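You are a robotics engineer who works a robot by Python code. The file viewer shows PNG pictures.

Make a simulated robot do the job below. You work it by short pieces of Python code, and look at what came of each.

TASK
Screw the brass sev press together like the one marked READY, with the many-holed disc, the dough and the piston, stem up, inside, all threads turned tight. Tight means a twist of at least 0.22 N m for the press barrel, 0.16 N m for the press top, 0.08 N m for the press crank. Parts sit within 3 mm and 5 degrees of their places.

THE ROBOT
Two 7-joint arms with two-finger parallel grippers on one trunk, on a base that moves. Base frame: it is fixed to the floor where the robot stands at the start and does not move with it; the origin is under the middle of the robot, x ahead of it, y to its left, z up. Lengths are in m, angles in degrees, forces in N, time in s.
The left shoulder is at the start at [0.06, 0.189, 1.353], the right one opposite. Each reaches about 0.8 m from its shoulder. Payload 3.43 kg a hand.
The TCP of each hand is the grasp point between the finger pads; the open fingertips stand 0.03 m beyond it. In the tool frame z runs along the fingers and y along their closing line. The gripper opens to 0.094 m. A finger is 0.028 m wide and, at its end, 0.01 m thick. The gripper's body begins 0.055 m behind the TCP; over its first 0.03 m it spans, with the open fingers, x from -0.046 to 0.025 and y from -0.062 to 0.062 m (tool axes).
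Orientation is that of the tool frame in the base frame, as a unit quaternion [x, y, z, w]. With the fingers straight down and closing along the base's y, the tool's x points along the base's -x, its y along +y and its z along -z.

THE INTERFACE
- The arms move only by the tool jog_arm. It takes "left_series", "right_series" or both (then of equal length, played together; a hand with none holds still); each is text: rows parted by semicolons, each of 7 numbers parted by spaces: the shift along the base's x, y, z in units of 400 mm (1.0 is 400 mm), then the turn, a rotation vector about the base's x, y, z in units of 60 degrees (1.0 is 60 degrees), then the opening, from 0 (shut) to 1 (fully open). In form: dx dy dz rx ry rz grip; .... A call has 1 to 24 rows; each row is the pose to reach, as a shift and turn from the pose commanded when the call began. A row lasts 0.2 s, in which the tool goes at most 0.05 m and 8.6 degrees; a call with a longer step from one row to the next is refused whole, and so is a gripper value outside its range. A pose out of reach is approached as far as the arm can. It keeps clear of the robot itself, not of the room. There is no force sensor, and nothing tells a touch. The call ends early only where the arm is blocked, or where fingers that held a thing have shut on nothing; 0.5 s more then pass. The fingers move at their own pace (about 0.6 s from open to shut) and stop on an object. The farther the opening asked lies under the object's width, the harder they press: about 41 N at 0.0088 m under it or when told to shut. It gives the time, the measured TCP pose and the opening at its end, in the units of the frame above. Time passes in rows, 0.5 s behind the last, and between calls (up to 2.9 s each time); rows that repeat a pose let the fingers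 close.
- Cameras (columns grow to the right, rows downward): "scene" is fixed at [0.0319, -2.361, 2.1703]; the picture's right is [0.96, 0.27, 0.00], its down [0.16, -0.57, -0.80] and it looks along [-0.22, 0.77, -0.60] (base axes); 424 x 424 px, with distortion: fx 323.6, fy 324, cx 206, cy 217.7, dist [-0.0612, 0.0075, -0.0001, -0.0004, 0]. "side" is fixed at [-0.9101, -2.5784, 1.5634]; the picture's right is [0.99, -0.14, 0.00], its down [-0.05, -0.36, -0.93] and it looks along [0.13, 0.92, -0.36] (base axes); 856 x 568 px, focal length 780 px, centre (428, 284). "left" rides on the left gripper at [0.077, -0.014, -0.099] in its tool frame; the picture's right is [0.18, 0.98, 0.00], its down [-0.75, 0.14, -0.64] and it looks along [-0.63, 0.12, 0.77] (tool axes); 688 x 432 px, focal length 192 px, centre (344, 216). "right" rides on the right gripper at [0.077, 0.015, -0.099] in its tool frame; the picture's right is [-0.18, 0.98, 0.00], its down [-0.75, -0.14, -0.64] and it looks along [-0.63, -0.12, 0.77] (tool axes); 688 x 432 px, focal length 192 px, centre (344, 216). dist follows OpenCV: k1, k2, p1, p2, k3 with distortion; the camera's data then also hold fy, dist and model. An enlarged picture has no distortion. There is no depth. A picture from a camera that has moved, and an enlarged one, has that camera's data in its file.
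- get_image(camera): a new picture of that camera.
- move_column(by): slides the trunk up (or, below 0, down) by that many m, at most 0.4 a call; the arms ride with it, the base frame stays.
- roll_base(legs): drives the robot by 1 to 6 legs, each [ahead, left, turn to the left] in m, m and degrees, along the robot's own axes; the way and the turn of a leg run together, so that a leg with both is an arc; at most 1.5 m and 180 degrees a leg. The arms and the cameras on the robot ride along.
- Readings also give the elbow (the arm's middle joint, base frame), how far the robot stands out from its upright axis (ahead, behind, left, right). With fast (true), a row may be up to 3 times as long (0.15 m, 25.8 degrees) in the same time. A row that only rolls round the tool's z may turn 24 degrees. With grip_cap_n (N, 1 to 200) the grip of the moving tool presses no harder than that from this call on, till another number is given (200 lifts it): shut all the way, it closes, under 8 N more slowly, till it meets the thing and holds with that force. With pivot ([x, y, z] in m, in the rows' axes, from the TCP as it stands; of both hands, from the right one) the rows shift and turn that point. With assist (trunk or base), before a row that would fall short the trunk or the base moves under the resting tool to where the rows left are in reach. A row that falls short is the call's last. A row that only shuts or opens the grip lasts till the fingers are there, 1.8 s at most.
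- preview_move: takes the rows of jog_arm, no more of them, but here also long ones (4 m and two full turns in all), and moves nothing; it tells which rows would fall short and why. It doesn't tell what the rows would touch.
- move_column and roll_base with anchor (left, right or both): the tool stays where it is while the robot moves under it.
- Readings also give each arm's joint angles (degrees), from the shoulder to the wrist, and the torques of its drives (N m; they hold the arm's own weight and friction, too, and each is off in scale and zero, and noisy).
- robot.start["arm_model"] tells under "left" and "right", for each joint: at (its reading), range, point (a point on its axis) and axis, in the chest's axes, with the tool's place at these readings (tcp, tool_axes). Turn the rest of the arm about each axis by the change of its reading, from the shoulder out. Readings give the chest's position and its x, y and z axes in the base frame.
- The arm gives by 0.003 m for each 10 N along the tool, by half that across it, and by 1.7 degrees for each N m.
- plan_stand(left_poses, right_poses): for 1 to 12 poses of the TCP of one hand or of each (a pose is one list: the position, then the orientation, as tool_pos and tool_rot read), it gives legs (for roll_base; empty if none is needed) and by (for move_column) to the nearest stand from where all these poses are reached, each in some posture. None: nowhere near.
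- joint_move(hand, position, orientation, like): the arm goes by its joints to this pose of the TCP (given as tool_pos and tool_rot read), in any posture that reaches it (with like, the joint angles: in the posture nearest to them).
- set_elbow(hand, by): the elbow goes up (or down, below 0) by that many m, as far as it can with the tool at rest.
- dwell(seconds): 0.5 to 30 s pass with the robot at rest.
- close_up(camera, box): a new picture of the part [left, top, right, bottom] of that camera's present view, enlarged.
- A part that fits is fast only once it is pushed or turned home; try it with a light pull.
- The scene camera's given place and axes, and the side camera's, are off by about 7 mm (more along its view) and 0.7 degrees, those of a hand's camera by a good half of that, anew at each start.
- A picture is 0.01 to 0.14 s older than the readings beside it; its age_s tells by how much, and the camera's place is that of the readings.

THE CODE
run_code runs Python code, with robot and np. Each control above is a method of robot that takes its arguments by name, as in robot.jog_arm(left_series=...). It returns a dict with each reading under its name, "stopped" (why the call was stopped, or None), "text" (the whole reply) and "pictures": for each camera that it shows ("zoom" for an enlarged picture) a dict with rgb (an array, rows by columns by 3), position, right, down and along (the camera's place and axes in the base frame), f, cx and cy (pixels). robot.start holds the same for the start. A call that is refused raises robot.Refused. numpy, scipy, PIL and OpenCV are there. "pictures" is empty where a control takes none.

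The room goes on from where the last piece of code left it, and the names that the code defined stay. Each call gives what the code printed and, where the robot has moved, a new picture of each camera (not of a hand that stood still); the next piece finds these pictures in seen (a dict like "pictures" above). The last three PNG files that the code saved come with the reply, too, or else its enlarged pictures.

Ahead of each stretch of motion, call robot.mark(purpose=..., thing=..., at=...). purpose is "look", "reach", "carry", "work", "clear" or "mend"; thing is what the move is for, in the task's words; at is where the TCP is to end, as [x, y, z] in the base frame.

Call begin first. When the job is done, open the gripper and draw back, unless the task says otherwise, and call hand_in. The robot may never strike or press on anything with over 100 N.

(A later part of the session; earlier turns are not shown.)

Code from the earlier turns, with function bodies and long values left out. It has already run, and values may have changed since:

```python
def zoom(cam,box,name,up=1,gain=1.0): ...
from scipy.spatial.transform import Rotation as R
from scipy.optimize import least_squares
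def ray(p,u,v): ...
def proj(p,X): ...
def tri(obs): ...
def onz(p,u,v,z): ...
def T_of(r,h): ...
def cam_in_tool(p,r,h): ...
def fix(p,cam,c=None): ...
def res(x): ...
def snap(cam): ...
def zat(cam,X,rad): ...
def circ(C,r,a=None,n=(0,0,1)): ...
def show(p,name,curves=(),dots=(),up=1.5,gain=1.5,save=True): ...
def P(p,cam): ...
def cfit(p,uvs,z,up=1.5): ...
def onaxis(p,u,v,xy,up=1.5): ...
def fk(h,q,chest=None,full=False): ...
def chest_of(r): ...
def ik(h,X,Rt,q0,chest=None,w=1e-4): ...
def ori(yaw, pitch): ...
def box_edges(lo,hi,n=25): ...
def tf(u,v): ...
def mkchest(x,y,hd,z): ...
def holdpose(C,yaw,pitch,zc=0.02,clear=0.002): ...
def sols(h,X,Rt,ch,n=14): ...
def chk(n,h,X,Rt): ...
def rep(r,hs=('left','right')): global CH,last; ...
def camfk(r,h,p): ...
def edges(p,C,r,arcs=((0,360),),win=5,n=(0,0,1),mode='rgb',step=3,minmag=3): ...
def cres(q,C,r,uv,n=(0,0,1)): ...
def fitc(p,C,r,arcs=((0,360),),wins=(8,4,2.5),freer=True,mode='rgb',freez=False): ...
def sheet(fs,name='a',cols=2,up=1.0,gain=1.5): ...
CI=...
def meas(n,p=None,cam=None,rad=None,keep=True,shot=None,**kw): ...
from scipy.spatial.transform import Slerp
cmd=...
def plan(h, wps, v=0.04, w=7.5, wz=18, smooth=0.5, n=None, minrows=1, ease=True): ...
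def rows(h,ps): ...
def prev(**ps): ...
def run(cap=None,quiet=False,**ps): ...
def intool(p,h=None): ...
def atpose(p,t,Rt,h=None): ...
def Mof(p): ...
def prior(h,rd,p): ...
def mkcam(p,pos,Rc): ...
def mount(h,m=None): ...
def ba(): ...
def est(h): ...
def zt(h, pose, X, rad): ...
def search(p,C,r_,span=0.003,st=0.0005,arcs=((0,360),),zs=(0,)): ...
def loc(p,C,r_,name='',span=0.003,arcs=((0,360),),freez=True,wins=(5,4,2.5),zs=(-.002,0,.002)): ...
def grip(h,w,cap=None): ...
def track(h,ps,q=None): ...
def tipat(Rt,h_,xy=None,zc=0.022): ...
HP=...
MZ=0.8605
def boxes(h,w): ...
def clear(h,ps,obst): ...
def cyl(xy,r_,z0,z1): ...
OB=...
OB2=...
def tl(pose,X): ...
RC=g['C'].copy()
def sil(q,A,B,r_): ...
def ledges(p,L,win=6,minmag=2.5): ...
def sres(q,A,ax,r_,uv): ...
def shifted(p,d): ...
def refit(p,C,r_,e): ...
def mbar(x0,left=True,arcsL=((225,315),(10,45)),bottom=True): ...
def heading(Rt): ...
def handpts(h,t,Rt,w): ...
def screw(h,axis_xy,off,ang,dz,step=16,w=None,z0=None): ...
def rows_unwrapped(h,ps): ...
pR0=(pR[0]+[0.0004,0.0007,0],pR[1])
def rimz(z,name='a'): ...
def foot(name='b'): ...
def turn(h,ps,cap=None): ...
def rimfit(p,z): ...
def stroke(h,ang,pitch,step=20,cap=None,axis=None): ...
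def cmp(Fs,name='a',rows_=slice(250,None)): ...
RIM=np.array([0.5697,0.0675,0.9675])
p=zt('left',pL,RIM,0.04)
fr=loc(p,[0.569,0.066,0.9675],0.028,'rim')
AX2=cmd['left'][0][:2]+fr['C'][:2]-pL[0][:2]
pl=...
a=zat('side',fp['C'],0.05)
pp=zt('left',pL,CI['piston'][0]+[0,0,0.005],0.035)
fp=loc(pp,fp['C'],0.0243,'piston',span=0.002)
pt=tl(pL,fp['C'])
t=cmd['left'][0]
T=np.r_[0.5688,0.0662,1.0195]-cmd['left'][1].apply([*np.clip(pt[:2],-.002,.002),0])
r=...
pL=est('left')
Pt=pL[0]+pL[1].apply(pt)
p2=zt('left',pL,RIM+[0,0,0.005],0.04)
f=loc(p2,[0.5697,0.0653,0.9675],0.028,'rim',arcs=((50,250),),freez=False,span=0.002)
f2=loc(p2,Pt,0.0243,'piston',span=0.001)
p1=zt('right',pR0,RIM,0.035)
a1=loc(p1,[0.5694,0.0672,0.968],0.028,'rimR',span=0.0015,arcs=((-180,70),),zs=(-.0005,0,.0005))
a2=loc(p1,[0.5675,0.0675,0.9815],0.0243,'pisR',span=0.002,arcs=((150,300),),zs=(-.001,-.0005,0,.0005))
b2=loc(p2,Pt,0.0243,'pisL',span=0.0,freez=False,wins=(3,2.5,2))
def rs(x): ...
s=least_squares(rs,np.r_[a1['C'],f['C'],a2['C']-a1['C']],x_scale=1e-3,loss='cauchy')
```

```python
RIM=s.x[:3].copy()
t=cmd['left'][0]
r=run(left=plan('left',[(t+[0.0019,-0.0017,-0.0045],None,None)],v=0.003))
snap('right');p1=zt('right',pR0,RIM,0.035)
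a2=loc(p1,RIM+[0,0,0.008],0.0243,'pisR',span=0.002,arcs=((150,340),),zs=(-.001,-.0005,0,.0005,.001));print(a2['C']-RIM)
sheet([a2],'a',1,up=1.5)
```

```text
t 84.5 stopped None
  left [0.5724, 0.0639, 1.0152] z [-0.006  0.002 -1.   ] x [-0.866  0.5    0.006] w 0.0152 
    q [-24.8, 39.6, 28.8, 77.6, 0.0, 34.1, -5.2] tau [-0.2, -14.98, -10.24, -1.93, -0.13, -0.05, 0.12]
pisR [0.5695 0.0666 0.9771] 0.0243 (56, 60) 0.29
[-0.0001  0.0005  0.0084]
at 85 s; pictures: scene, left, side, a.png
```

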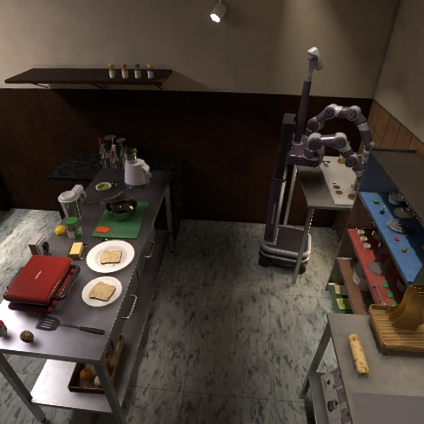

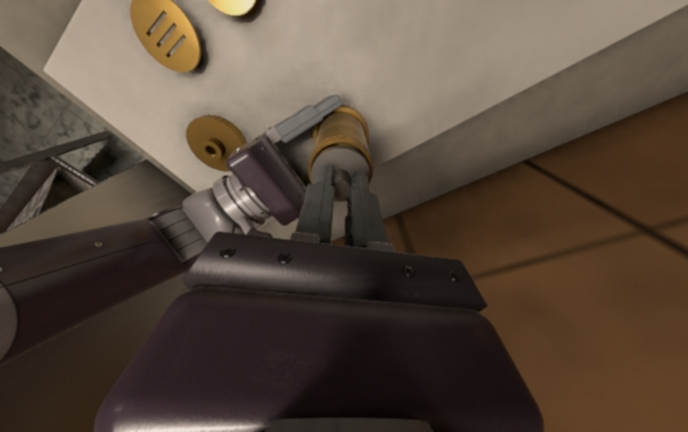

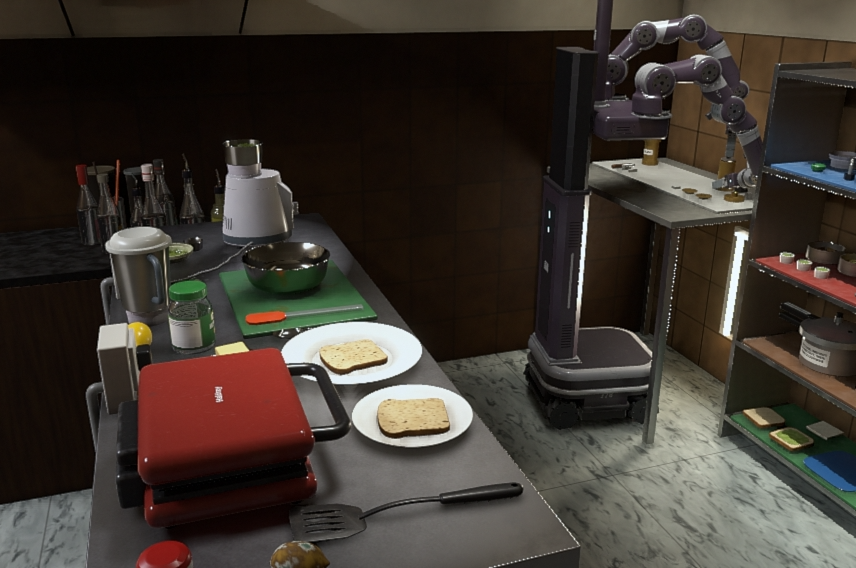

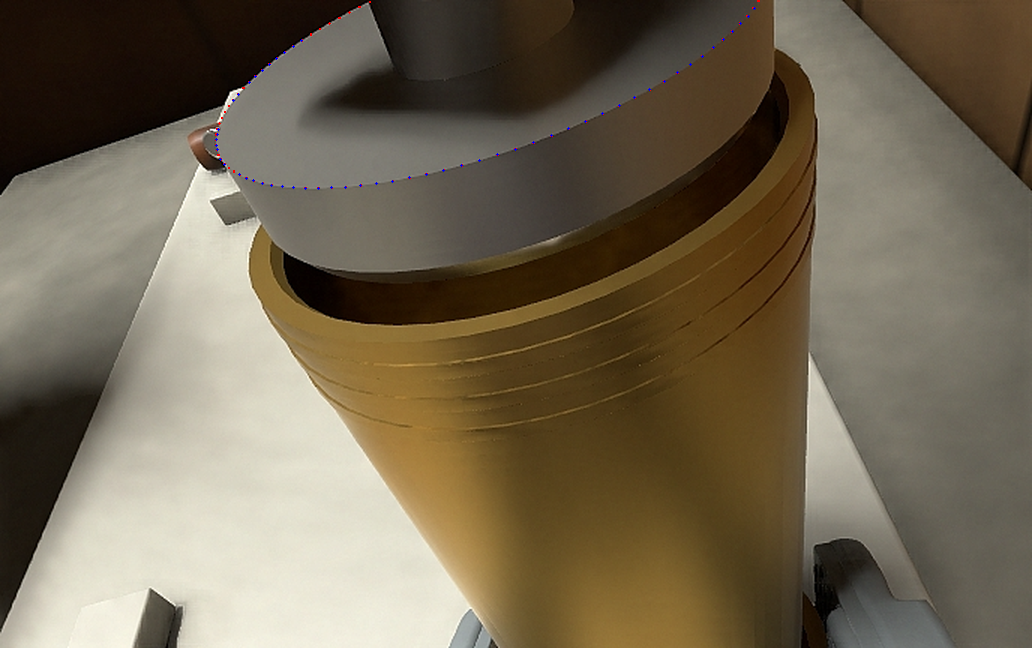

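```python
t=cmd['left'][0]
r=run(left=plan('left',[(t+[0,-0.0002,-0.0305],None,None)],v=0.006))
pL=est('left');print(pL[0],cmd['left'][0]);snap('right');p1=zt('right',pR0,RIM,0.035);show(p1,'b')
p2=zt('left',pL,RIM,0.04);show(p2,'a',gain=2)
```

```text
t 86.3 stopped None
  left [0.5729, 0.0631, 0.9848] z [-0.006  0.002 -1.   ] x [-0.866  0.5    0.006] w 0.0152 
    q [-24.8, 43.8, 29.7, 75.4, 0.0, 31.3, -5.2] tau [-0.21, -14.71, -10.32, -2.0, -0.2, -0.04, 0.14]
[0.5722 0.0634 0.985 ] [0.5713 0.0638 0.9845]
at 86 s; pictures: scene, left, side, b.png, a.png
```

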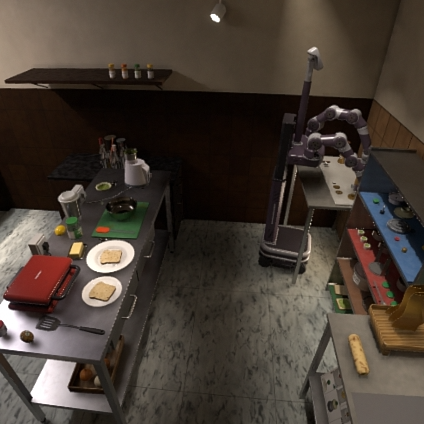

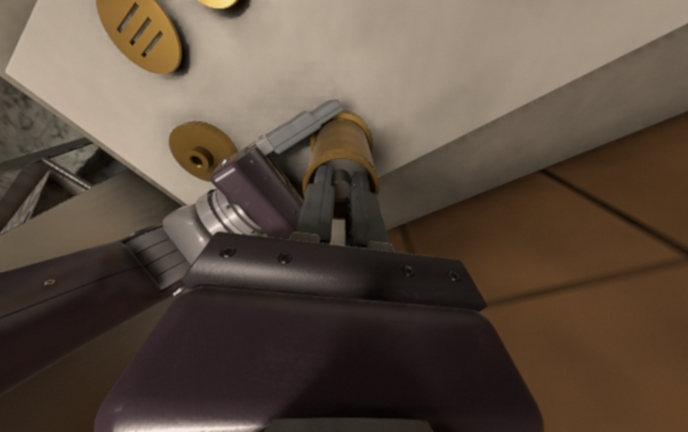

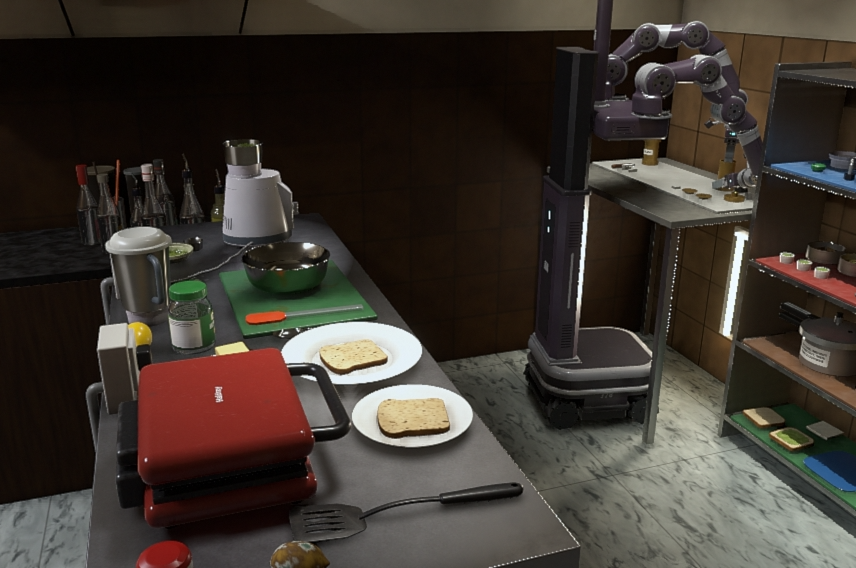

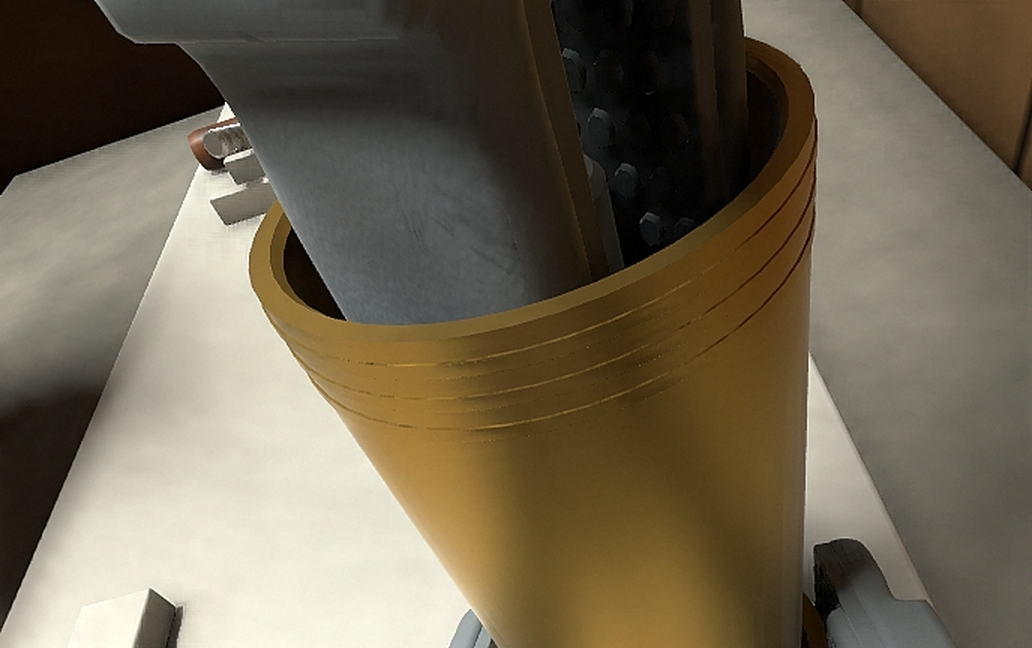

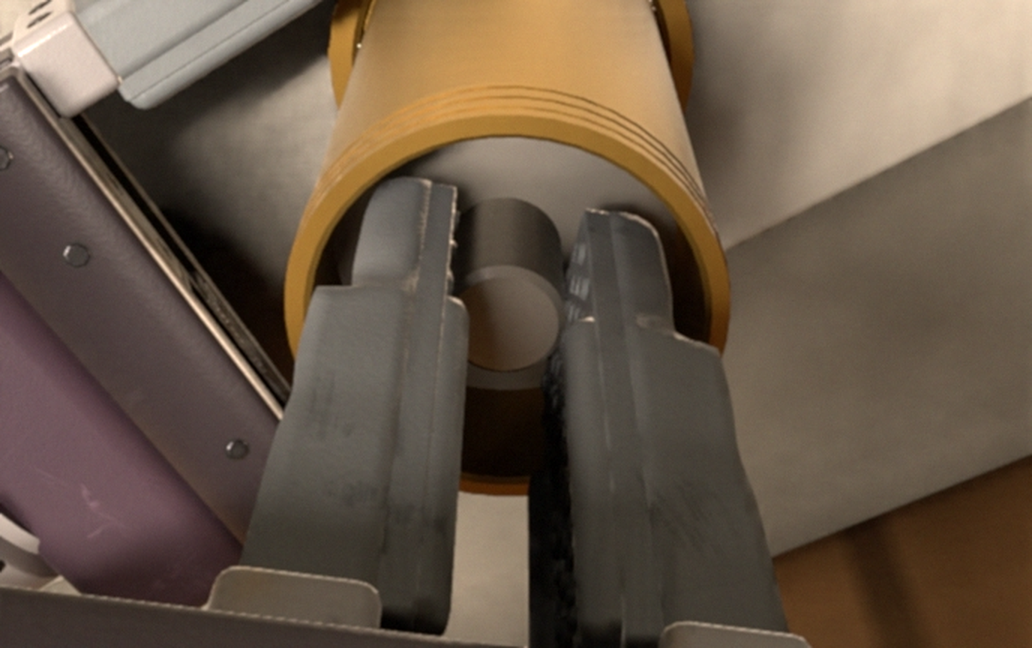

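```python
robot.mark(purpose='clear',thing='piston',at=[0.571,0.064,1.015])
t,Rt,_=cmd['left']
r=run(left=[[t,Rt,0.0188]]+[[t+[0,0,z],Rt,0.0188] for z in(0.005,0.014,0.024,0.03)])
pL=est('left');p2=zt('left',pL,RIM,0.04);f=loc(p2,[0.571,0.065,0.9673],0.028,'rim');f2=loc(p2,f['C']-[0,0,0.004],0.008,'stem',span=0.001,freez=False,wins=(3,2.5,2))
show(p2,'a',[circ(f['C'],0.028),circ(f['C']-[0,0,0.0225],0.0243),circ(f['C']-[0,0,0.0035],0.008)],gain=2)
snap('right');p1=zt('right',pR0,RIM,0.035);show(p1,'b',[circ(RIM-[0,0,0.0035],0.008)])
BX=np.array([0.5703,0.0655])
def tiltp(hd,a,R0):return R.from_rotvec(np.array([np.sin(np.radians(hd)),-np.cos(np.radians(hd)),0])*np.radians(a))*R0
RL=ori(-84,8);HL=np.r_[BX,MZ+0.055]-RL.apply([0,0,0.018])
wl=[([0.56,0.12,1.02],tiltp(-18,8,ori(115,90)),0.04),([0.55,0.16,0.99],tiltp(-13,42,ori(30,90)),0.07),([0.555,0.16,0.955],ori(-48,22)*R.from_euler('z',-24,degrees=True),0.08),(HL-RL.apply([0,0,0.055]),RL,0.08)]
TOP=np.array([0.5277,-0.0889,0.8757]);t,Rt,_=cmd['right']
wr=[(t+[0.004,-0.04,0.045],ori(94,24),0.086),([0.56,-0.04,0.96],ori(55,32)*R.from_euler('z',28,degrees=True),0.07),([0.535,-0.08,0.955],tiltp(8,38,ori(342,90)),0.055),([TOP[0],TOP[1]+0.0012,0.932],ori(342,90),0.046)]
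sv=cmd['right'][2];cmd['right'][2]=0.086
pl=plan('left',wl,w=8,wz=8,smooth=1.0);pr=plan('right',wr,v=0.025,w=8,wz=8,smooth=0.6,n=len(pl));cmd['right'][2]=sv
print(len(pl));print(np.c_[track('left',pl),track('right',pr)])
OB3={'barrel':OB['barrel'],'ring':OB2['ring'],'top':OB2['top'],'shelf':(np.array([[*tf(u,-0.345),z] for u in np.arange(0.43,0.75,0.01) for z in np.arange(0.86,1.35,0.01)]),0)}
print(clear('left',pl,OB3),clear('right',pr,OB3),sep='\n')
print(min(clear('left',[a],{'r':(handpts('right',*b),0)})['r'] for a,b in zip(pl,pr)))
idx=np.unique(np.linspace(0,len(pl)-1,min(24,len(pl))).round().astype(int));prev(left=[pl[i] for i in idx],right=[pr[i] for i in idx])
```

```text
t 87.8 stopped None
  left [0.5702, 0.0632, 1.0151] z [-0.006  0.002 -1.   ] x [-0.866  0.5    0.006] w 0.0195 
    q [-24.9, 39.6, 29.0, 77.7, 0.1, 33.9, -5.1] tau [-0.05, -13.89, -9.81, -2.15, -0.14, 0.07, 0.15]
rim [0.5703 0.0646 0.9672] 0.028 (62, 75) 0.38
stem [0.57   0.0638 0.9632] 0.0078 (72, 84) 0.46
31
[[ -24.       38.       30.       79.       -1.       32.       -9.        0.        2.       77.       50.       25.     -107.      -74.
  -150.        0.    ]
 [ -23.       36.       31.       82.       -2.       28.      -17.        0.        3.       72.       53.       27.     -108.      -74.
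  -151.        0.    ]
 [ -22.       33.       33.       85.       -2.       25.      -25.        0.        5.       68.       55.       29.     -109.      -74.
  -151.        0.    ]
 [ -20.       31.       34.       87.       -2.       21.      -34.        0.        6.       64.       57.       31.     -109.      -73.
  -151.        0.    ]
 [ -19.       29.       36.       89.       -4.       17.      -40.        0.        7.       60.       60.       34.     -107.      -71.
  -150.        0.    ]
 [ -19.       28.       38.       91.      -11.       14.      -42.        0.        8.       57.       63.       36.     -104.      -70.
  -149.        0.    ]
 [ -20.       25.       42.       91.      -24.       11.      -35.        0.        9.       54.       66.       39.     -101.      -68.
  -148.        0.    ]
 [ -20.       20.       52.       86.      -40.       10.      -26.        0.        9.       50.       69.       42.      -97.      -66.
  -147.        0.    ]
 [ -21.       13.       64.       80.      -52.       10.      -21.        0.       10.       47.       71.       44.      -94.      -64.
  -146.        0.    ]
 [ -21.        6.       75.       73.      -62.       10.      -19.        0.       10.       43.       73.       47.      -90.      -62.
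  -145.        0.    ]
 [ -21.       -1.       87.       67.      -71.       10.      -17.        0.       11.       40.       76.       50.      -86.      -60.
  -144.        0.    ]
 [ -20.       -6.       95.       62.      -85.        9.      -12.        0.       11.       37.       78.       53.      -82.      -59.
  -143.        0.    ]
 [ -19.       -6.       95.       65.     -122.       10.       18.        0.       11.       33.       80.       55.      -78.      -57.
  -142.        0.    ]
 [ -18.       -5.       95.       68.     -147.       14.       35.        0.       10.       30.       82.       58.      -73.      -55.
  -141.        0.    ]
 [ -17.       -5.       95.       70.     -163.       19.       42.        0.       10.       26.       84.       61.      -68.      -53.
  -141.        0.    ]
 [ -18.       -4.       95.       71.     -164.       23.       37.        0.0125    9.       23.       86.       63.      -62.      -50.
  -142.        0.    ]
 [ -19.       -2.       95.       72.     -164.       28.       32.        0.029     7.       19.       88.       65.      -55.      -47.
  -142.        0.    ]
 [ -21.        1.       95.       72.     -164.       34.       29.        0.0485    5.       16.       90.       67.      -48.      -45.
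  -143.        0.    ]
 [ -24.        4.       95.       72.     -164.       41.       26.        0.0695    3.       13.       91.       68.      -40.      -42.
  -144.        0.    ]
 [ -26.        8.       95.       71.     -164.       48.       23.        0.0908    1.       10.       93.       70.      -32.      -39.
  -145.        0.    ]
 [ -29.       12.       95.       70.     -164.       55.       21.        0.1123   -2.        8.       94.       71.      -24.      -36.
  -146.        0.    ]
 [ -30.       14.       95.       68.     -164.       55.       17.        0.1348   -4.        6.       95.       71.      -15.      -32.
  -149.        0.    ]
 [ -32.       15.       95.       66.     -164.       55.       12.        0.1587   -6.        5.       94.       71.       -7.      -28.
  -151.        0.    ]
 [ -34.       17.       95.       64.     -164.       55.        8.        0.1831   -7.        5.       92.       71.       -2.      -23.
  -153.        0.    ]
 [ -36.       19.       95.       61.     -164.       55.        4.        0.2078   -7.        6.       90.       71.       -1.      -15.
  -153.        0.    ]
 [ -38.       21.       95.       59.     -164.       55.       -0.        0.2325   -7.        9.       86.       70.       -2.       -8.
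  -153.        0.    ]
 [ -40.       23.       95.       56.     -164.       55.       -5.        0.2571   -7.       14.       78.       72.       -6.       -2.
  -149.        0.    ]
 [ -42.       25.       95.       54.     -164.       55.       -9.        0.2815   -7.       28.       56.       86.       -6.       -2.
  -149.        0.    ]
 [ -44.       27.       95.       52.     -164.       55.      -14.        0.3054   -7.       38.       41.       92.        1.        3.
  -157.        0.    ]
 [ -46.       28.       95.       51.     -164.       55.      -18.        0.3242   -7.       40.       39.       90.       -0.       10.
  -155.        0.    ]
 [ -46.       28.       95.       51.     -164.       55.      -20.        0.3323   -7.       41.       38.       89.       -0.       12.
  -155.        0.    ]]
{'barrel': (0.0104, 'f+', 19), 'ring': (0.0387, 'f+', 30), 'top': (0.1523, 'f-', 0), 'shelf': (0.2408, 'w2', 0)}
{'barrel': (0.013, 'F-', 0), 'ring': (0.0086, 'f-', 0), 'top': (0.0152, 'bulge', 0), 'shelf': (0.0, 'w2', 3)}
(0.0429, 'F-', 0)
left hand would fall short: row 13, 14, 15, 16, 17, 18, 19, 20, 21, 22, 23, 24 (row 13: joint 3, 5 at its end (1 is at the shoulder); short by 0.008 m and 14.0 degrees; another posture of the arm reaches the last pose; with assist the robot looks for a place from which the rows are in reach)
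at 88 s; pictures: scene, left, side, a.png, b.png
```

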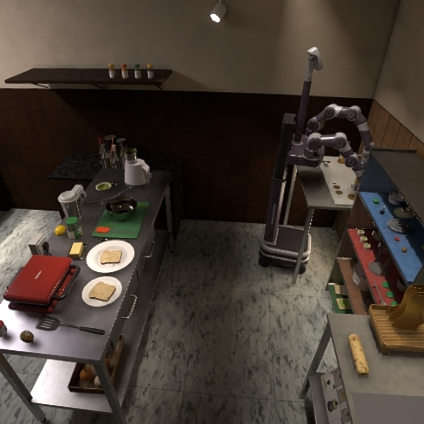

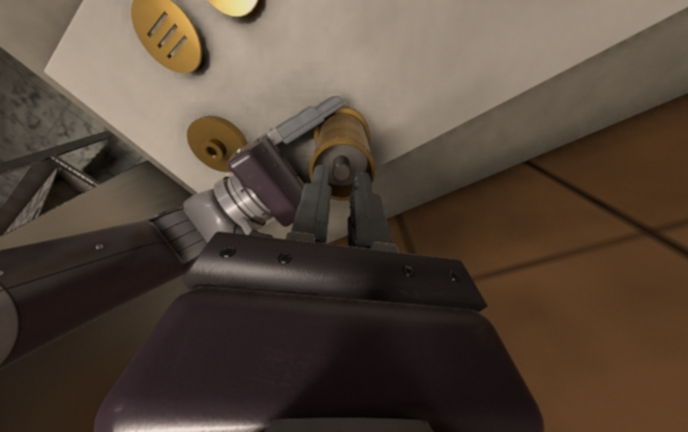

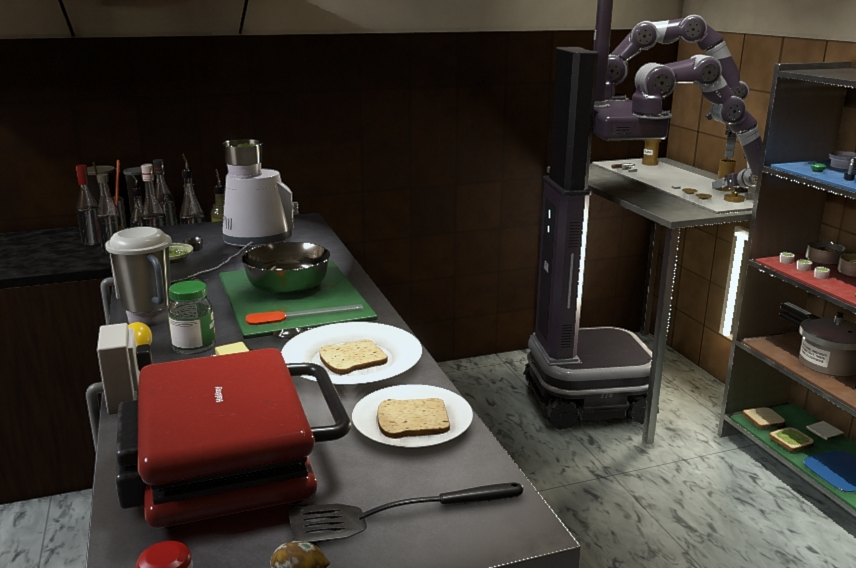

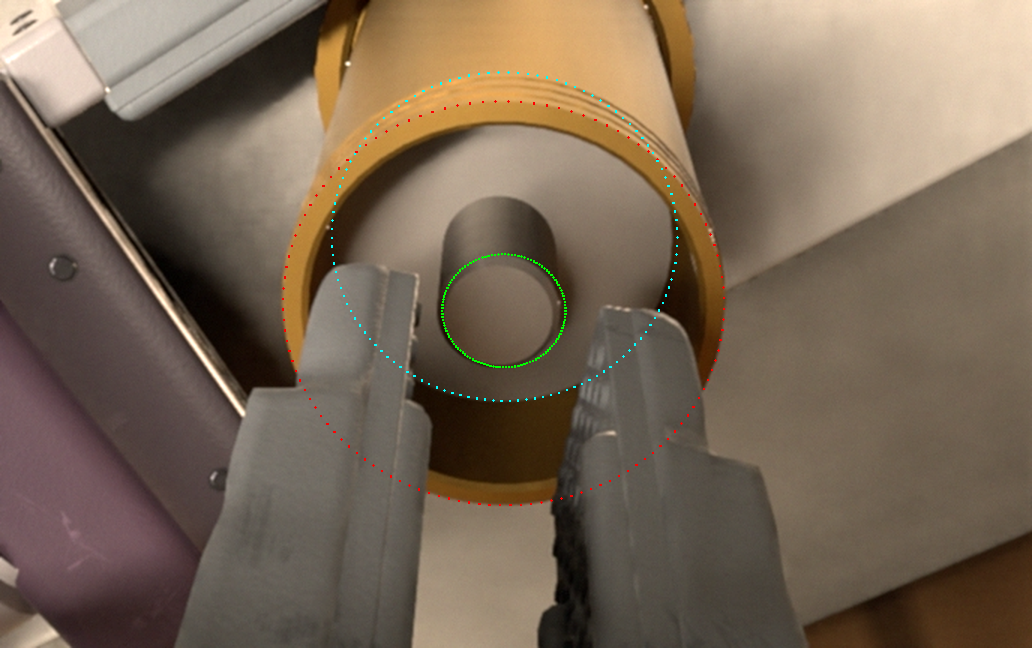

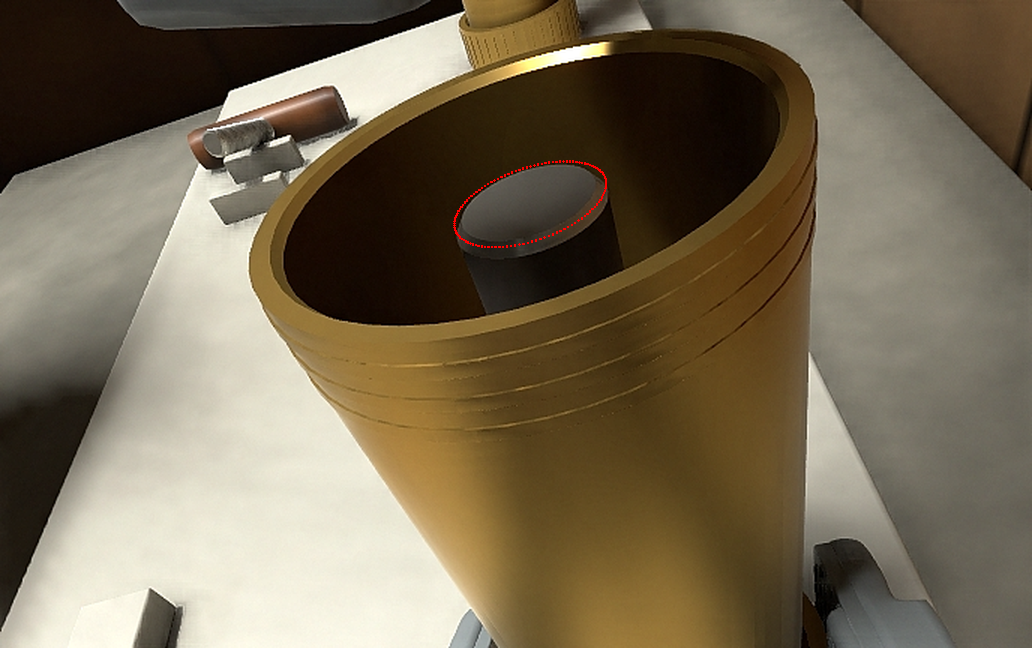

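```python
from scipy.interpolate import PchipInterpolator
def jplan(h,qs,ws,target,v=0.04,w=8.2,n=None,ts=None):
    q0=np.array(last[h+'_joint angles'],float);qe,e=ik(h,target[0],target[1],qs[-1]);assert e<1e-3,e
    Q=np.array([q0]+[np.array(q,float) for q in qs[:-1]]+[qe]);ts=np.linspace(0,1,len(Q)) if ts is None else np.array(ts)
    s=np.linspace(0,1,300);QQ=PchipInterpolator(ts,Q)(s);G=np.interp(s,ts,ws);F=[fk(h,q) for q in QQ]
    d0=cmd[h][0]-F[0][0];r0=(cmd[h][1]*F[0][1].inv()).as_rotvec()
    F=[(X+d0*(1-x),R.from_rotvec(r0*(1-x))*Rt) for (X,Rt),x in zip(F,s)]
    L=np.r_[0,np.cumsum([max(np.linalg.norm(b[0]-a[0])/v,np.degrees((b[1]*a[1].inv()).magnitude())/w,1e-6) for a,b in zip(F,F[1:])])]
    n=n or int(np.ceil(L[-1]+1.35));st=np.ones(n);st[0]=.5;st[-1]=.35;st[-2]=.8;u=np.cumsum(st)/st.sum()*L[-1]
    X=np.array([f[0] for f in F]);sl=Slerp(L,R.concatenate([f[1] for f in F]))
    out=[[np.array([np.interp(x,L,X[:,j]) for j in range(3)]),sl(min(x,L[-1])),float(np.interp(x,L,G))] for x in u];out[-1]=[np.array(target[0]),target[1],ws[-1]]
    return out
pl=jplan('left',[[-19,33,42,85,0,0,-80],[-10,38,55,78,-18,-45,-130],[9,66,66,28,-92,-80,-155]],[0.0188,0.04,0.07,0.08],(HL-RL.apply([0,0,0.055]),RL),ts=[0,.35,.62,1])
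t,Rt,_=cmd['right']
def about(Rt,h_,back):return np.r_[BX,MZ+h_]-Rt.apply([0,0,0.017+back])
Ra=ori(72,27)*R.from_euler('z',8,degrees=True)
wr=[(about(Ra,0.055,0.014),Ra,0.088),([0.545,-0.02,0.965],ori(45,34)*R.from_euler('z',26,degrees=True),0.075),([0.535,-0.08,0.955],tiltp(8,38,ori(342,90)),0.055),([TOP[0],TOP[1]+0.0012,0.932],ori(342,90),0.046)]
sv=cmd['right'][2];cmd['right'][2]=0.088
pr=plan('right',wr,v=0.02,w=8,wz=8,smooth=0.6,n=len(pl));cmd['right'][2]=sv
print(len(pl));np.set_printoptions(linewidth=200);print(np.c_[track('left',pl)[:,:7],track('right',pr)[:,:7]].astype(int)[::2]);print(np.array([p[0] for p in pl])[::3])
print(clear('left',pl,OB3),clear('right',pr,OB3),sep='\n')
print(min(clear('left',[a],{'r':(handpts('right',*b),0)})['r'] for a,b in zip(pl,pr)))
def prevn(**ps):
    n=len(next(iter(ps.values())));idx=np.unique(np.linspace(0,n-1,min(24,n)).round().astype(int));return prev(**{h:[p[i] for i in idx] for h,p in ps.items()})
prevn(left=pl,right=pr)
```

```text
30
[[ -25   39   30   78    0   33   -9    1   76   52   26 -105  -72 -151]
 [ -24   37   32   81    0   27  -26    2   63   63   32  -96  -67 -153]
 [ -23   35   34   84    0   20  -43    1   52   72   39  -87  -62 -154]
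 [ -21   34   37   85    0   11  -60    2   43   79   45  -78  -59 -154]
 [ -19   34   40   86    2    2  -78    2   35   83   50  -70  -57 -153]
 [ -17   34   43   86   -2   -9  -91    3   28   87   56  -62  -55 -151]
 [ -16   35   46   85   -4  -19 -104    3   21   90   62  -54  -53 -149]
 [ -14   36   50   83   -9  -30 -116    1   15   92   67  -45  -49 -148]
 [ -11   38   52   80  -15  -41 -126   -1   11   93   70  -33  -44 -148]
 [  -8   41   54   76  -23  -52 -135   -4    7   94   72  -21  -38 -149]
 [  -4   46   55   71  -34  -61 -142   -6    6   93   73   -8  -31 -151]
 [   0   52   54   64  -47  -68 -149   -7    7   90   73   -1  -20 -154]
 [   4   59   52   57  -62  -75 -155   -7   11   84   71   -3   -6 -152]
 [   8   67   49   49  -79  -81 -160   -7   31   52   88   -6   -2 -149]
 [  13   75   46   43  -96  -84 -163   -7   41   36   91    0    9 -155]]
[[0.5693 0.0659 1.014 ]
 [0.5666 0.0787 1.0067]
 [0.5771 0.092  0.9945]
 [0.5951 0.1073 0.9807]
 [0.6159 0.118  0.9706]
 [0.6345 0.1206 0.97  ]
 [0.6543 0.1178 0.9822]
 [0.6634 0.1083 0.9886]
 [0.6446 0.1045 0.9801]
 [0.5916 0.1218 0.9468]]
{'barrel': (0.0, 'f-', 5), 'ring': (0.0387, 'f+', 29), 'top': (0.1487, 'f+', 27), 'shelf': (0.2372, 'w2', 0)}
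{'barrel': (0.0004, 'f-', 9), 'ring': (0.0077, 'f+', 2), 'top': (0.0126, 'bulge', 0), 'shelf': (0.0318, 'w2', 2)}
(0.0273, 'f-', 0)
left hand would fall short: row 19 (row 19: joint 7 at its end (1 is at the shoulder); short by 0.006 m and 221.0 degrees; another posture of the arm reaches the last pose; with assist the robot looks for a place from which the rows are in reach)
at 88 s; pictures: scene, side
```

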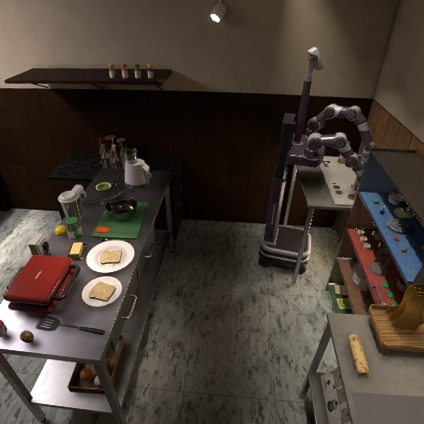

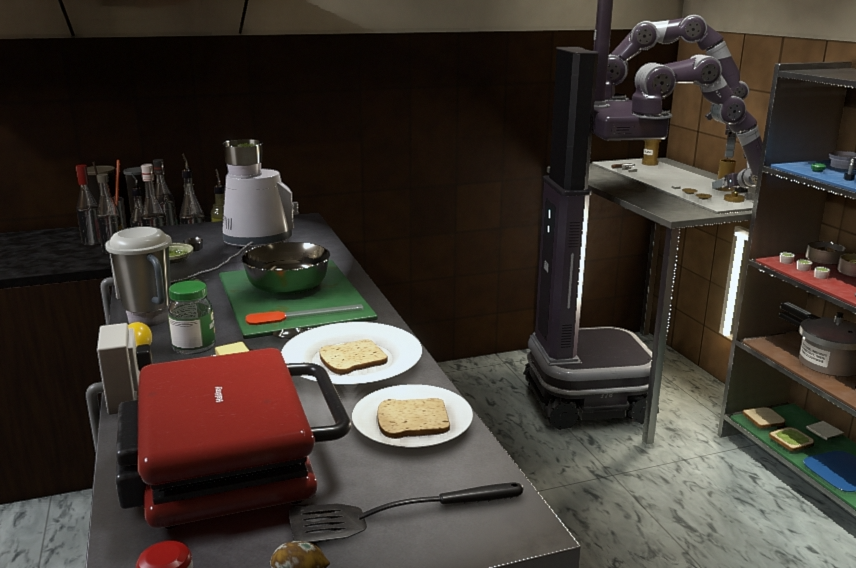

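```python
def rows(h,ps):
    p0,R0,_=cmd[h];out=[];pv=np.zeros(3)
    for p,Rt,g_ in ps:
        rv=np.degrees((Rt*R0.inv()).as_rotvec());a=np.linalg.norm(rv)
        if a>1e-6:
            alt=rv*(a-360)/a
            if np.linalg.norm(alt-pv)<np.linalg.norm(rv-pv):rv=alt
        pv=rv;out.append(' '.join('%.6f'%x for x in np.r_[(p-p0)/0.4,rv/60,np.clip(g_/0.094,0,1)]))
    return '; '.join(out)
def posik(h,X,q):
    q=np.array(q,float)
    for it in range(40):
        Y,Ry,Pj,Aj=fk(h,q,None,True);e=X-Y
        if np.linalg.norm(e)<2e-5:break
        J=np.cross(Aj,Y-Pj).T[:,:4];A=np.vstack([J,[0,.1,.1,.1]]);q[:4]+=np.degrees(A.T@np.linalg.solve(A@A.T+1e-5*np.eye(4),np.r_[e,0]))
    return q,Ry
def wplan(h,mid,target,qg,ts,v=0.04,w=8.2,n=None,q0=None,start=None):
    # mid: (position, joint guess, width); the wrist joints and forearm slope follow the guesses
    start=cmd[h] if start is None else start
    q0=np.array(last[h+'_joint angles'] if q0 is None else q0,float);q0,_=ik(h,start[0],start[1],q0);qe,e=ik(h,target[0],target[1],qg);assert e<1e-3,e
    s=np.linspace(0,1,200)
    X=PchipInterpolator(ts,np.array([start[0]]+[m[0] for m in mid]+[target[0]]))(s);QQ=PchipInterpolator(ts,np.array([q0]+[m[1] for m in mid]+[qe]))(s);G=np.interp(s,ts,[start[2]]+[m[2] for m in mid]+[target[2]])
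    F=[(x,posik(h,x,q)[1]) for x,q in zip(X,QQ)]
    L=np.r_[0,np.cumsum([max(np.linalg.norm(b[0]-a[0])/v,np.degrees((b[1]*a[1].inv()).magnitude())/w,1e-6) for a,b in zip(F,F[1:])])]
    n=n or int(np.ceil(L[-1]+1.35));st=np.ones(n);st[0]=.5;st[-1]=.35;st[-2]=.8;u=np.cumsum(st)/st.sum()*L[-1]
    sl=Slerp(L,R.concatenate([f[1] for f in F]))
    out=[[np.array([np.interp(x,L,X[:,j]) for j in range(3)]),sl(min(x,L[-1])),float(np.interp(x,L,G))] for x in u];out[-1]=[np.array(target[0]),target[1],target[2]]
    return out
pl=wplan('left',[([0.565,0.12,1.025],[-19,33,42,85,0,0,-80],0.04),([0.57,0.16,0.995],[-10,38,55,78,-18,-45,-130],0.07),([0.565,0.16,0.94],[6,55,65,45,-62,-72,-150],0.08)],(HL-RL.apply([0,0,0.055]),RL,0.08),[9,66,66,28,-92,-80,-155],[0,.33,.58,.82,1])
Ra=ori(58,29)*R.from_euler('z',8,degrees=True);Rb=ori(48,33)*R.from_euler('z',16,degrees=True)
wr=[(about(Ra,0.055,0.014),Ra,0.088),(about(Rb,0.06,0.07)+[0.005,-0.008,0],Rb,0.08),([0.525,-0.08,0.96],tiltp(8,38,ori(342,90)),0.055),([TOP[0],TOP[1]+0.0012,0.932],ori(342,90),0.046)]
sv=cmd['right'][2];cmd['right'][2]=0.088
pr=plan('right',wr,v=0.02,w=8,wz=8,smooth=0.6,n=len(pl));cmd['right'][2]=sv
print(len(pl));print(np.c_[track('left',pl)[:,:7],track('right',pr)[:,:7]].astype(int)[::2])
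print(clear('left',pl,OB3),clear('right',pr,OB3),sep='\n')
print(min(clear('left',[a],{'r':(handpts('right',*b),0)})['r'] for a,b in zip(pl,pr)),[round((t+Rt.apply(HP))[:,2].min()-MZ,3) for t,Rt,_ in pr[:8]])
prevn(left=pl,right=pr)
```

```text
30
[[ -24   39   29   78    0   33  -10    1   76   52   25 -105  -72 -151]
 [ -23   35   31   82    0   28  -27    1   64   63   32  -94  -66 -154]
 [ -21   31   34   87    0   21  -44    0   53   73   38  -83  -61 -157]
 [ -20   27   37   91    0   12  -61   -2   43   82   43  -69  -58 -160]
 [ -18   24   40   96    0    1  -78   -3   33   88   49  -59  -55 -161]
 [ -16   21   46   98   -1  -11  -93   -2   24   92   57  -54  -54 -160]
 [ -14   20   51   99   -4  -25 -106   -1   15   95   64  -48  -53 -159]
 [ -11   21   57   99   -8  -40 -120   -2   11   95   69  -39  -50 -157]
 [  -7   25   63   95  -14  -54 -132   -4    8   95   73  -29  -46 -155]
 [  -2   32   67   87  -24  -67 -144   -6    5   95   75  -18  -41 -154]
 [   4   42   70   76  -37  -76 -156   -7    4   93   77   -8  -34 -153]
 [  11   53   68   64  -52  -81 -165   -8    5   89   77   -1  -24 -154]
 [  15   61   64   55  -69  -82 -169   -7    9   83   74   -1   -9 -153]
 [  16   69   57   47  -84  -82 -167   -7   22   66   78    5    2 -160]
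 [  14   74   50   40  -97  -84 -163   -7   31   56   76    0   15 -155]]
{'barrel': (0.0074, 'f+', 20), 'ring': (0.0385, 'f+', 28), 'top': (0.1515, 'f-', 0), 'shelf': (0.238, 'w2', 0)}
{'barrel': (0.0104, 'f-', 9), 'ring': (0.0067, 'f+', 3), 'top': (0.0118, 'bulge', 0), 'shelf': (0.0336, 'w2', 1)}
(0.0353, 'F-', 0) [np.float64(0.004), np.float64(0.008), np.float64(0.013), np.float64(0.017), np.float64(0.021), np.float64(0.026), np.float64(0.03), np.float64(0.035)]
every row is in reach
at 88 s; pictures: scene, side
```

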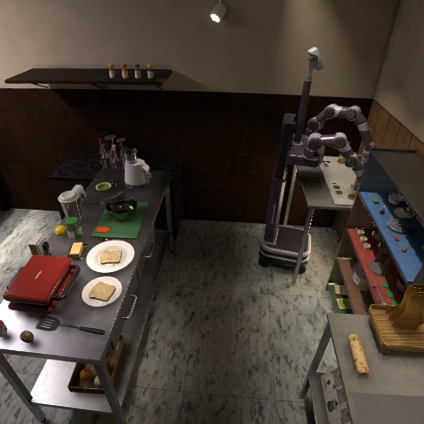

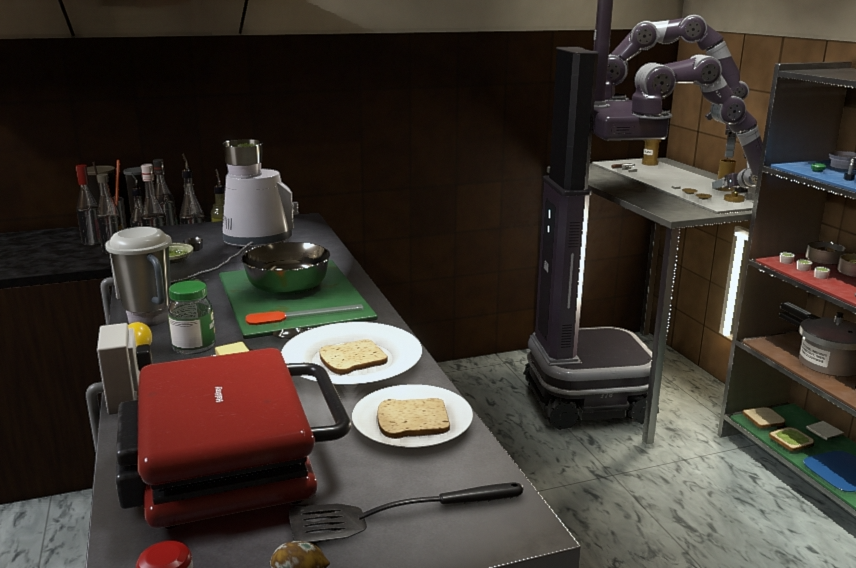

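```python
pl=wplan('left',[([0.563,0.12,1.03],[-19,33,42,85,0,0,-78],0.04),([0.57,0.175,1.0],[-10,38,55,75,-18,-45,-125],0.07),([0.565,0.172,0.945],[6,55,65,42,-64,-72,-144],0.082)],(HL-RL.apply([0,0,0.058]),RL,0.082),[9,66,66,28,-92,-80,-155],[0,.33,.58,.82,1])
wr[0]=(wr[0][0]+[0,0,0.006],Ra,0.094)
sv=cmd['right'][2];cmd['right'][2]=0.094
pr=plan('right',wr,v=0.02,w=8,wz=8,smooth=0.6,n=len(pl));cmd['right'][2]=sv
cl,cr=clear('left',pl,OB3),clear('right',pr,OB3);print(cl,cr,sep='\n')
assert min(v[0] for v in list(cl.values())+list(cr.values()))>0.008
assert 'every row' in prevn(left=pl,right=pr)['text']
robot.mark(purpose='reach',thing='press top, and the press barrel to steady it',at=[0.528,-0.089,0.908])
r=grip('right',0.094)
r=run(left=pl,right=pr)
pR=est('right');pL=est('left');print(pR[0],cmd['right'][0],pL[0],cmd['left'][0])
p=zt('right',pR,TOP,0.045);ft=loc(p,TOP,0.0339,'top');print(tl(pR,ft['C']));fb=loc(p,ft['C']+[0,0,0.0135],0.012,'boss',span=0.001,freez=False)
p2=zt('left',pL,RIM,0.035);f=loc(p2,[*BX,0.9675],0.028,'rim');p3=zt('left',pL,RC,0.045);g=loc(p3,[*BX,0.879],0.0339,'ring',arcs=((-10,200),))
sheet([ft,fb,f,g],'a')
```

```text
{'barrel': (0.0198, 'f+', 0), 'ring': (0.041, 'f+', 29), 'top': (0.1516, 'f-', 0), 'shelf': (0.2372, 'w2', 0)}
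{'barrel': (0.0117, 'f-', 10), 'ring': (0.0099, 'f+', 3), 'top': (0.0121, 'bulge', 0), 'shelf': (0.0336, 'w2', 1)}
every row is in reach
t 89.0 stopped None
  right [0.5704, 0.0508, 0.8861] z [-0.093  0.923 -0.373] x [-0.039  0.371  0.928] w 0.0941 
    q [1.1, 78.4, 49.2, 24.0, -106.7, -74.0, -150.9] tau [0.84, -17.32, -6.0, -2.83, 0.7, -0.96, 0.03]
t 96.9 stopped None
  left [0.5613, 0.1411, 0.9262] z [ 0.104 -0.985 -0.141] x [ 0.014 -0.14   0.99 ] w 0.0802 
    q [14.2, 74.1, 58.3, 25.4, -100.7, -85.5, -158.2] tau [-0.51, -12.86, -6.48, -1.06, 0.39, -1.09, 0.06]
  right [0.5276, -0.0879, 0.9313] z [-0.002  0.    -1.   ] x [ 0.95  -0.312 -0.002] w 0.0459 
    q [-6.4, 37.4, 47.2, 81.3, 0.1, 14.1, -155.5] tau [0.39, -14.79, -6.75, -1.88, 0.2, -0.08, 0.08]
[ 0.5269 -0.0884  0.9315] [ 0.5277 -0.0877  0.932 ] [0.5616 0.1408 0.9269] [0.5624 0.1403 0.9261]
top [ 0.5259 -0.0885  0.876 ] 0.0339 (80, 87) 0.28
[-0.0008  0.0004  0.0554]
boss [ 0.5262 -0.0886  0.8895] 0.0119 (83, 88) 0.18
rim [0.5699 0.063  0.968 ] 0.028 (89, 89) 0.21
ring [0.57   0.0629 0.8791] 0.0339 (60, 61) 0.25
at 97 s; pictures: scene, right, left, side, a.png
```

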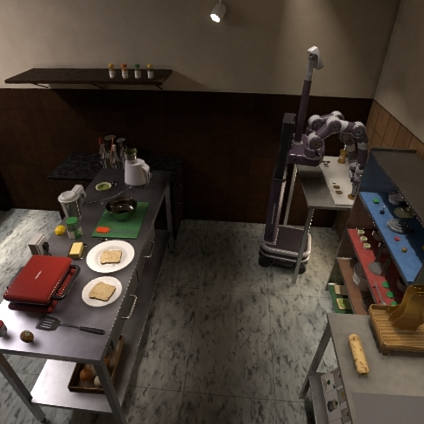

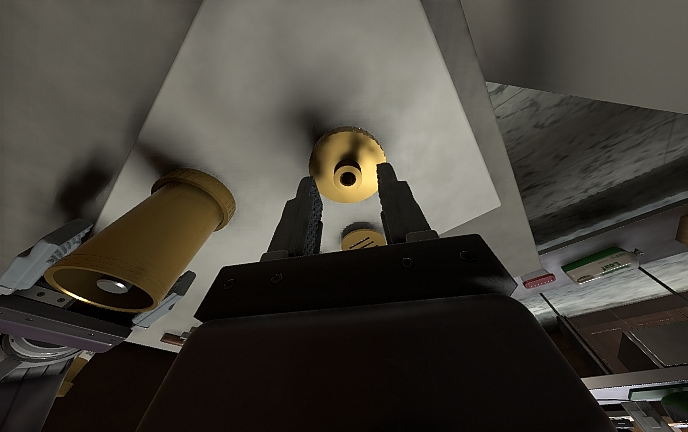

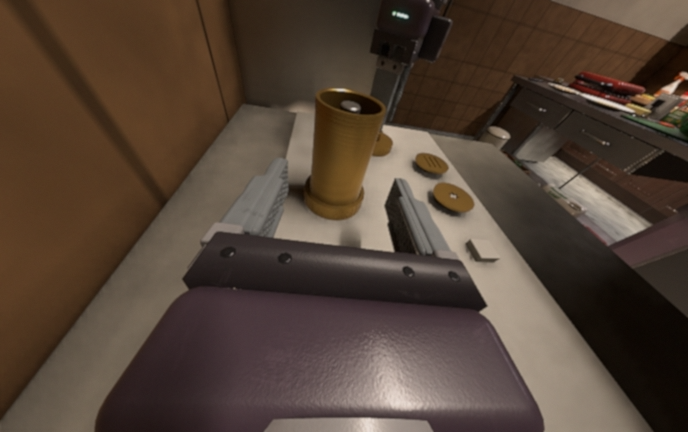

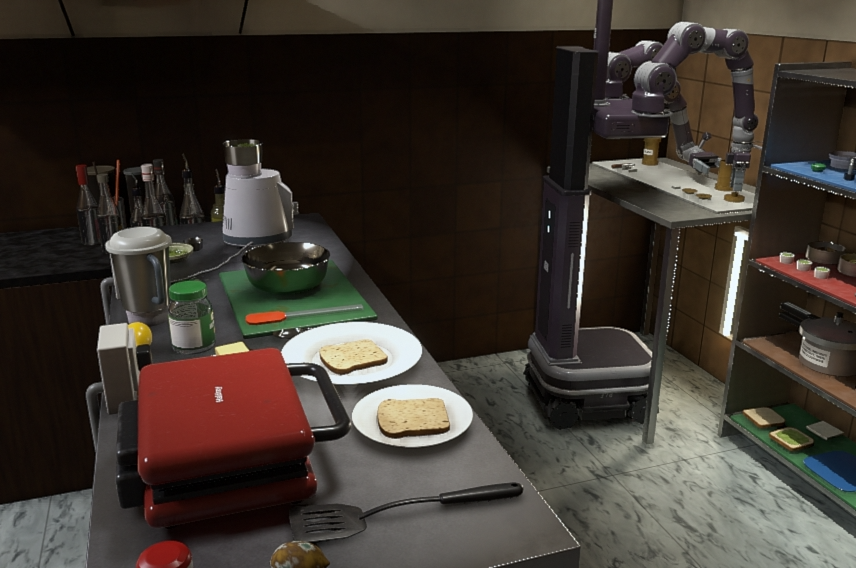

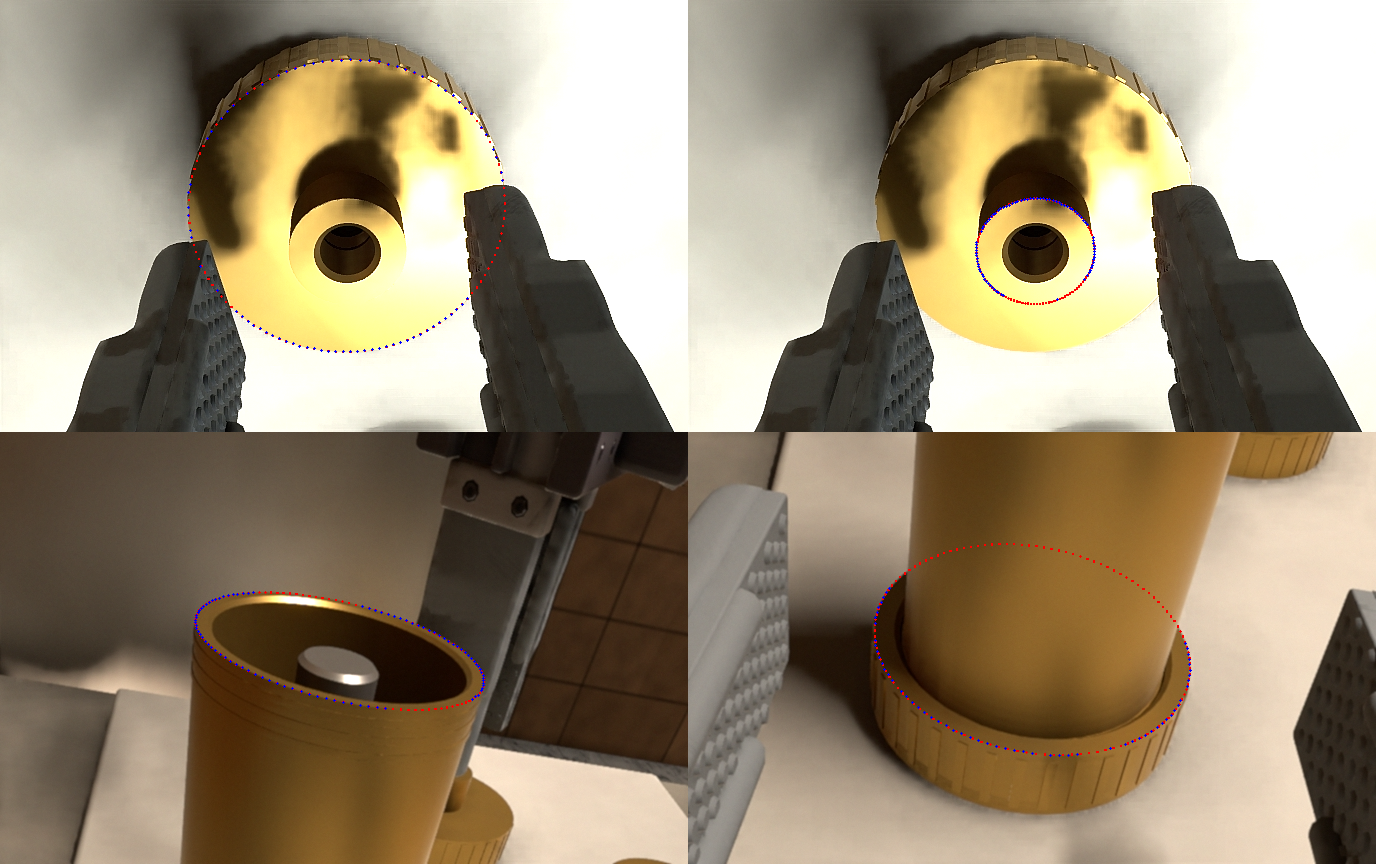

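```python
HL=np.r_[0.57,0.0635,MZ+0.055]-RL.apply([0,0,0.018])+(cmd['left'][0]-pL[0])*0.6
TR=cmd['right'][0]+np.r_[(fb['C'][:2]+ft['C'][:2])/2,0.908]-pR[0]
pl=plan('left',[(HL,None,0.068)],v=0.016);pr=plan('right',[(TR,None,0.036)],n=len(pl))
r=run(left=pl,right=pr)
pR=est('right');pL=est('left')
p=zt('right',pR,TOP,0.045);ft=loc(p,TOP,0.0339,'top');e1=tl(pR,ft['C']);print(e1)
p2=zt('left',pL,RIM,0.035);f=loc(p2,[0.57,0.064,0.9675],0.028,'rim');e2=tl(pL,f['C']-[0,0,0.052]);print(e2)
assert abs(e2[1])<0.003 and np.linalg.norm(e1[:2])<0.003
a=cmd['left'][0]+pL[1].apply([0,e2[1],0]);b=cmd['right'][0]+pR[1].apply([e1[0],e1[1],0])
r=run(cap=30,left=[[a,RL,0.062],[a,RL,0]],right=[[b,cmd['right'][1],0.03],[b,cmd['right'][1],0]])
pR=est('right');pL=est('left')
p=zt('right',pR,TOP,0.045);ft=loc(p,TOP,0.0339,'top');tt=tl(pR,ft['C']);print(tt)
p2=zt('left',pL,RIM,0.035);f=loc(p2,[0.57,0.064,0.9675],0.028,'rim');print(tl(pL,f['C']-[0,0,0.052]))
sheet([ft,f],'a')
```

```text
t 98.4 stopped None
  left [0.5685, 0.0816, 0.9183] z [ 0.107 -0.984 -0.14 ] x [ 0.02  -0.139  0.99 ] w 0.0682 
    q [5.2, 76.2, 57.7, 24.5, -92.1, -82.1, -158.0] tau [0.44, -14.07, -6.09, -1.26, 0.37, -1.07, 0.08]
  right [0.5269, -0.0877, 0.9072] z [-0.004 -0.001 -1.   ] x [ 0.949 -0.314 -0.004] w 0.0355 
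    q [-6.6, 41.9, 47.3, 78.2, -0.2, 12.8, -155.1] tau [0.79, -15.31, -6.78, -1.92, 0.24, -0.03, 0.02]
top [ 0.5267 -0.0889  0.8756] 0.0339 (75, 84) 0.23
[0.0003 0.0004 0.0321]
rim [0.5698 0.0632 0.9681] 0.028 (90, 92) 0.2
[0.0004 0.     0.0185]
t 99.9 stopped None
  left [0.5689, 0.0809, 0.9187] z [ 0.105 -0.985 -0.134] x [ 0.015 -0.133  0.991] w 0.0556 
    q [5.2, 76.4, 57.6, 24.3, -91.9, -82.4, -158.2] tau [0.03, -14.27, -6.51, -1.14, 0.43, -1.17, 0.1]
  right [0.5271, -0.0885, 0.908] z [-0.002  0.002 -1.   ] x [ 0.951 -0.308 -0.002] w 0.0235 
    q [-6.3, 41.6, 47.5, 78.4, 0.6, 12.2, -156.3] tau [1.2, -15.42, -6.98, -2.05, 0.26, -0.07, 0.01]
top [ 0.5267 -0.0891  0.8757] 0.0339 (67, 75) 0.27
[-0.0002  0.0001  0.0322]
rim [0.5701 0.0627 0.9677] 0.028 (92, 93) 0.23
[-0.0005  0.0002  0.0187]
at 100 s; pictures: scene, right, left, side, a.png
```

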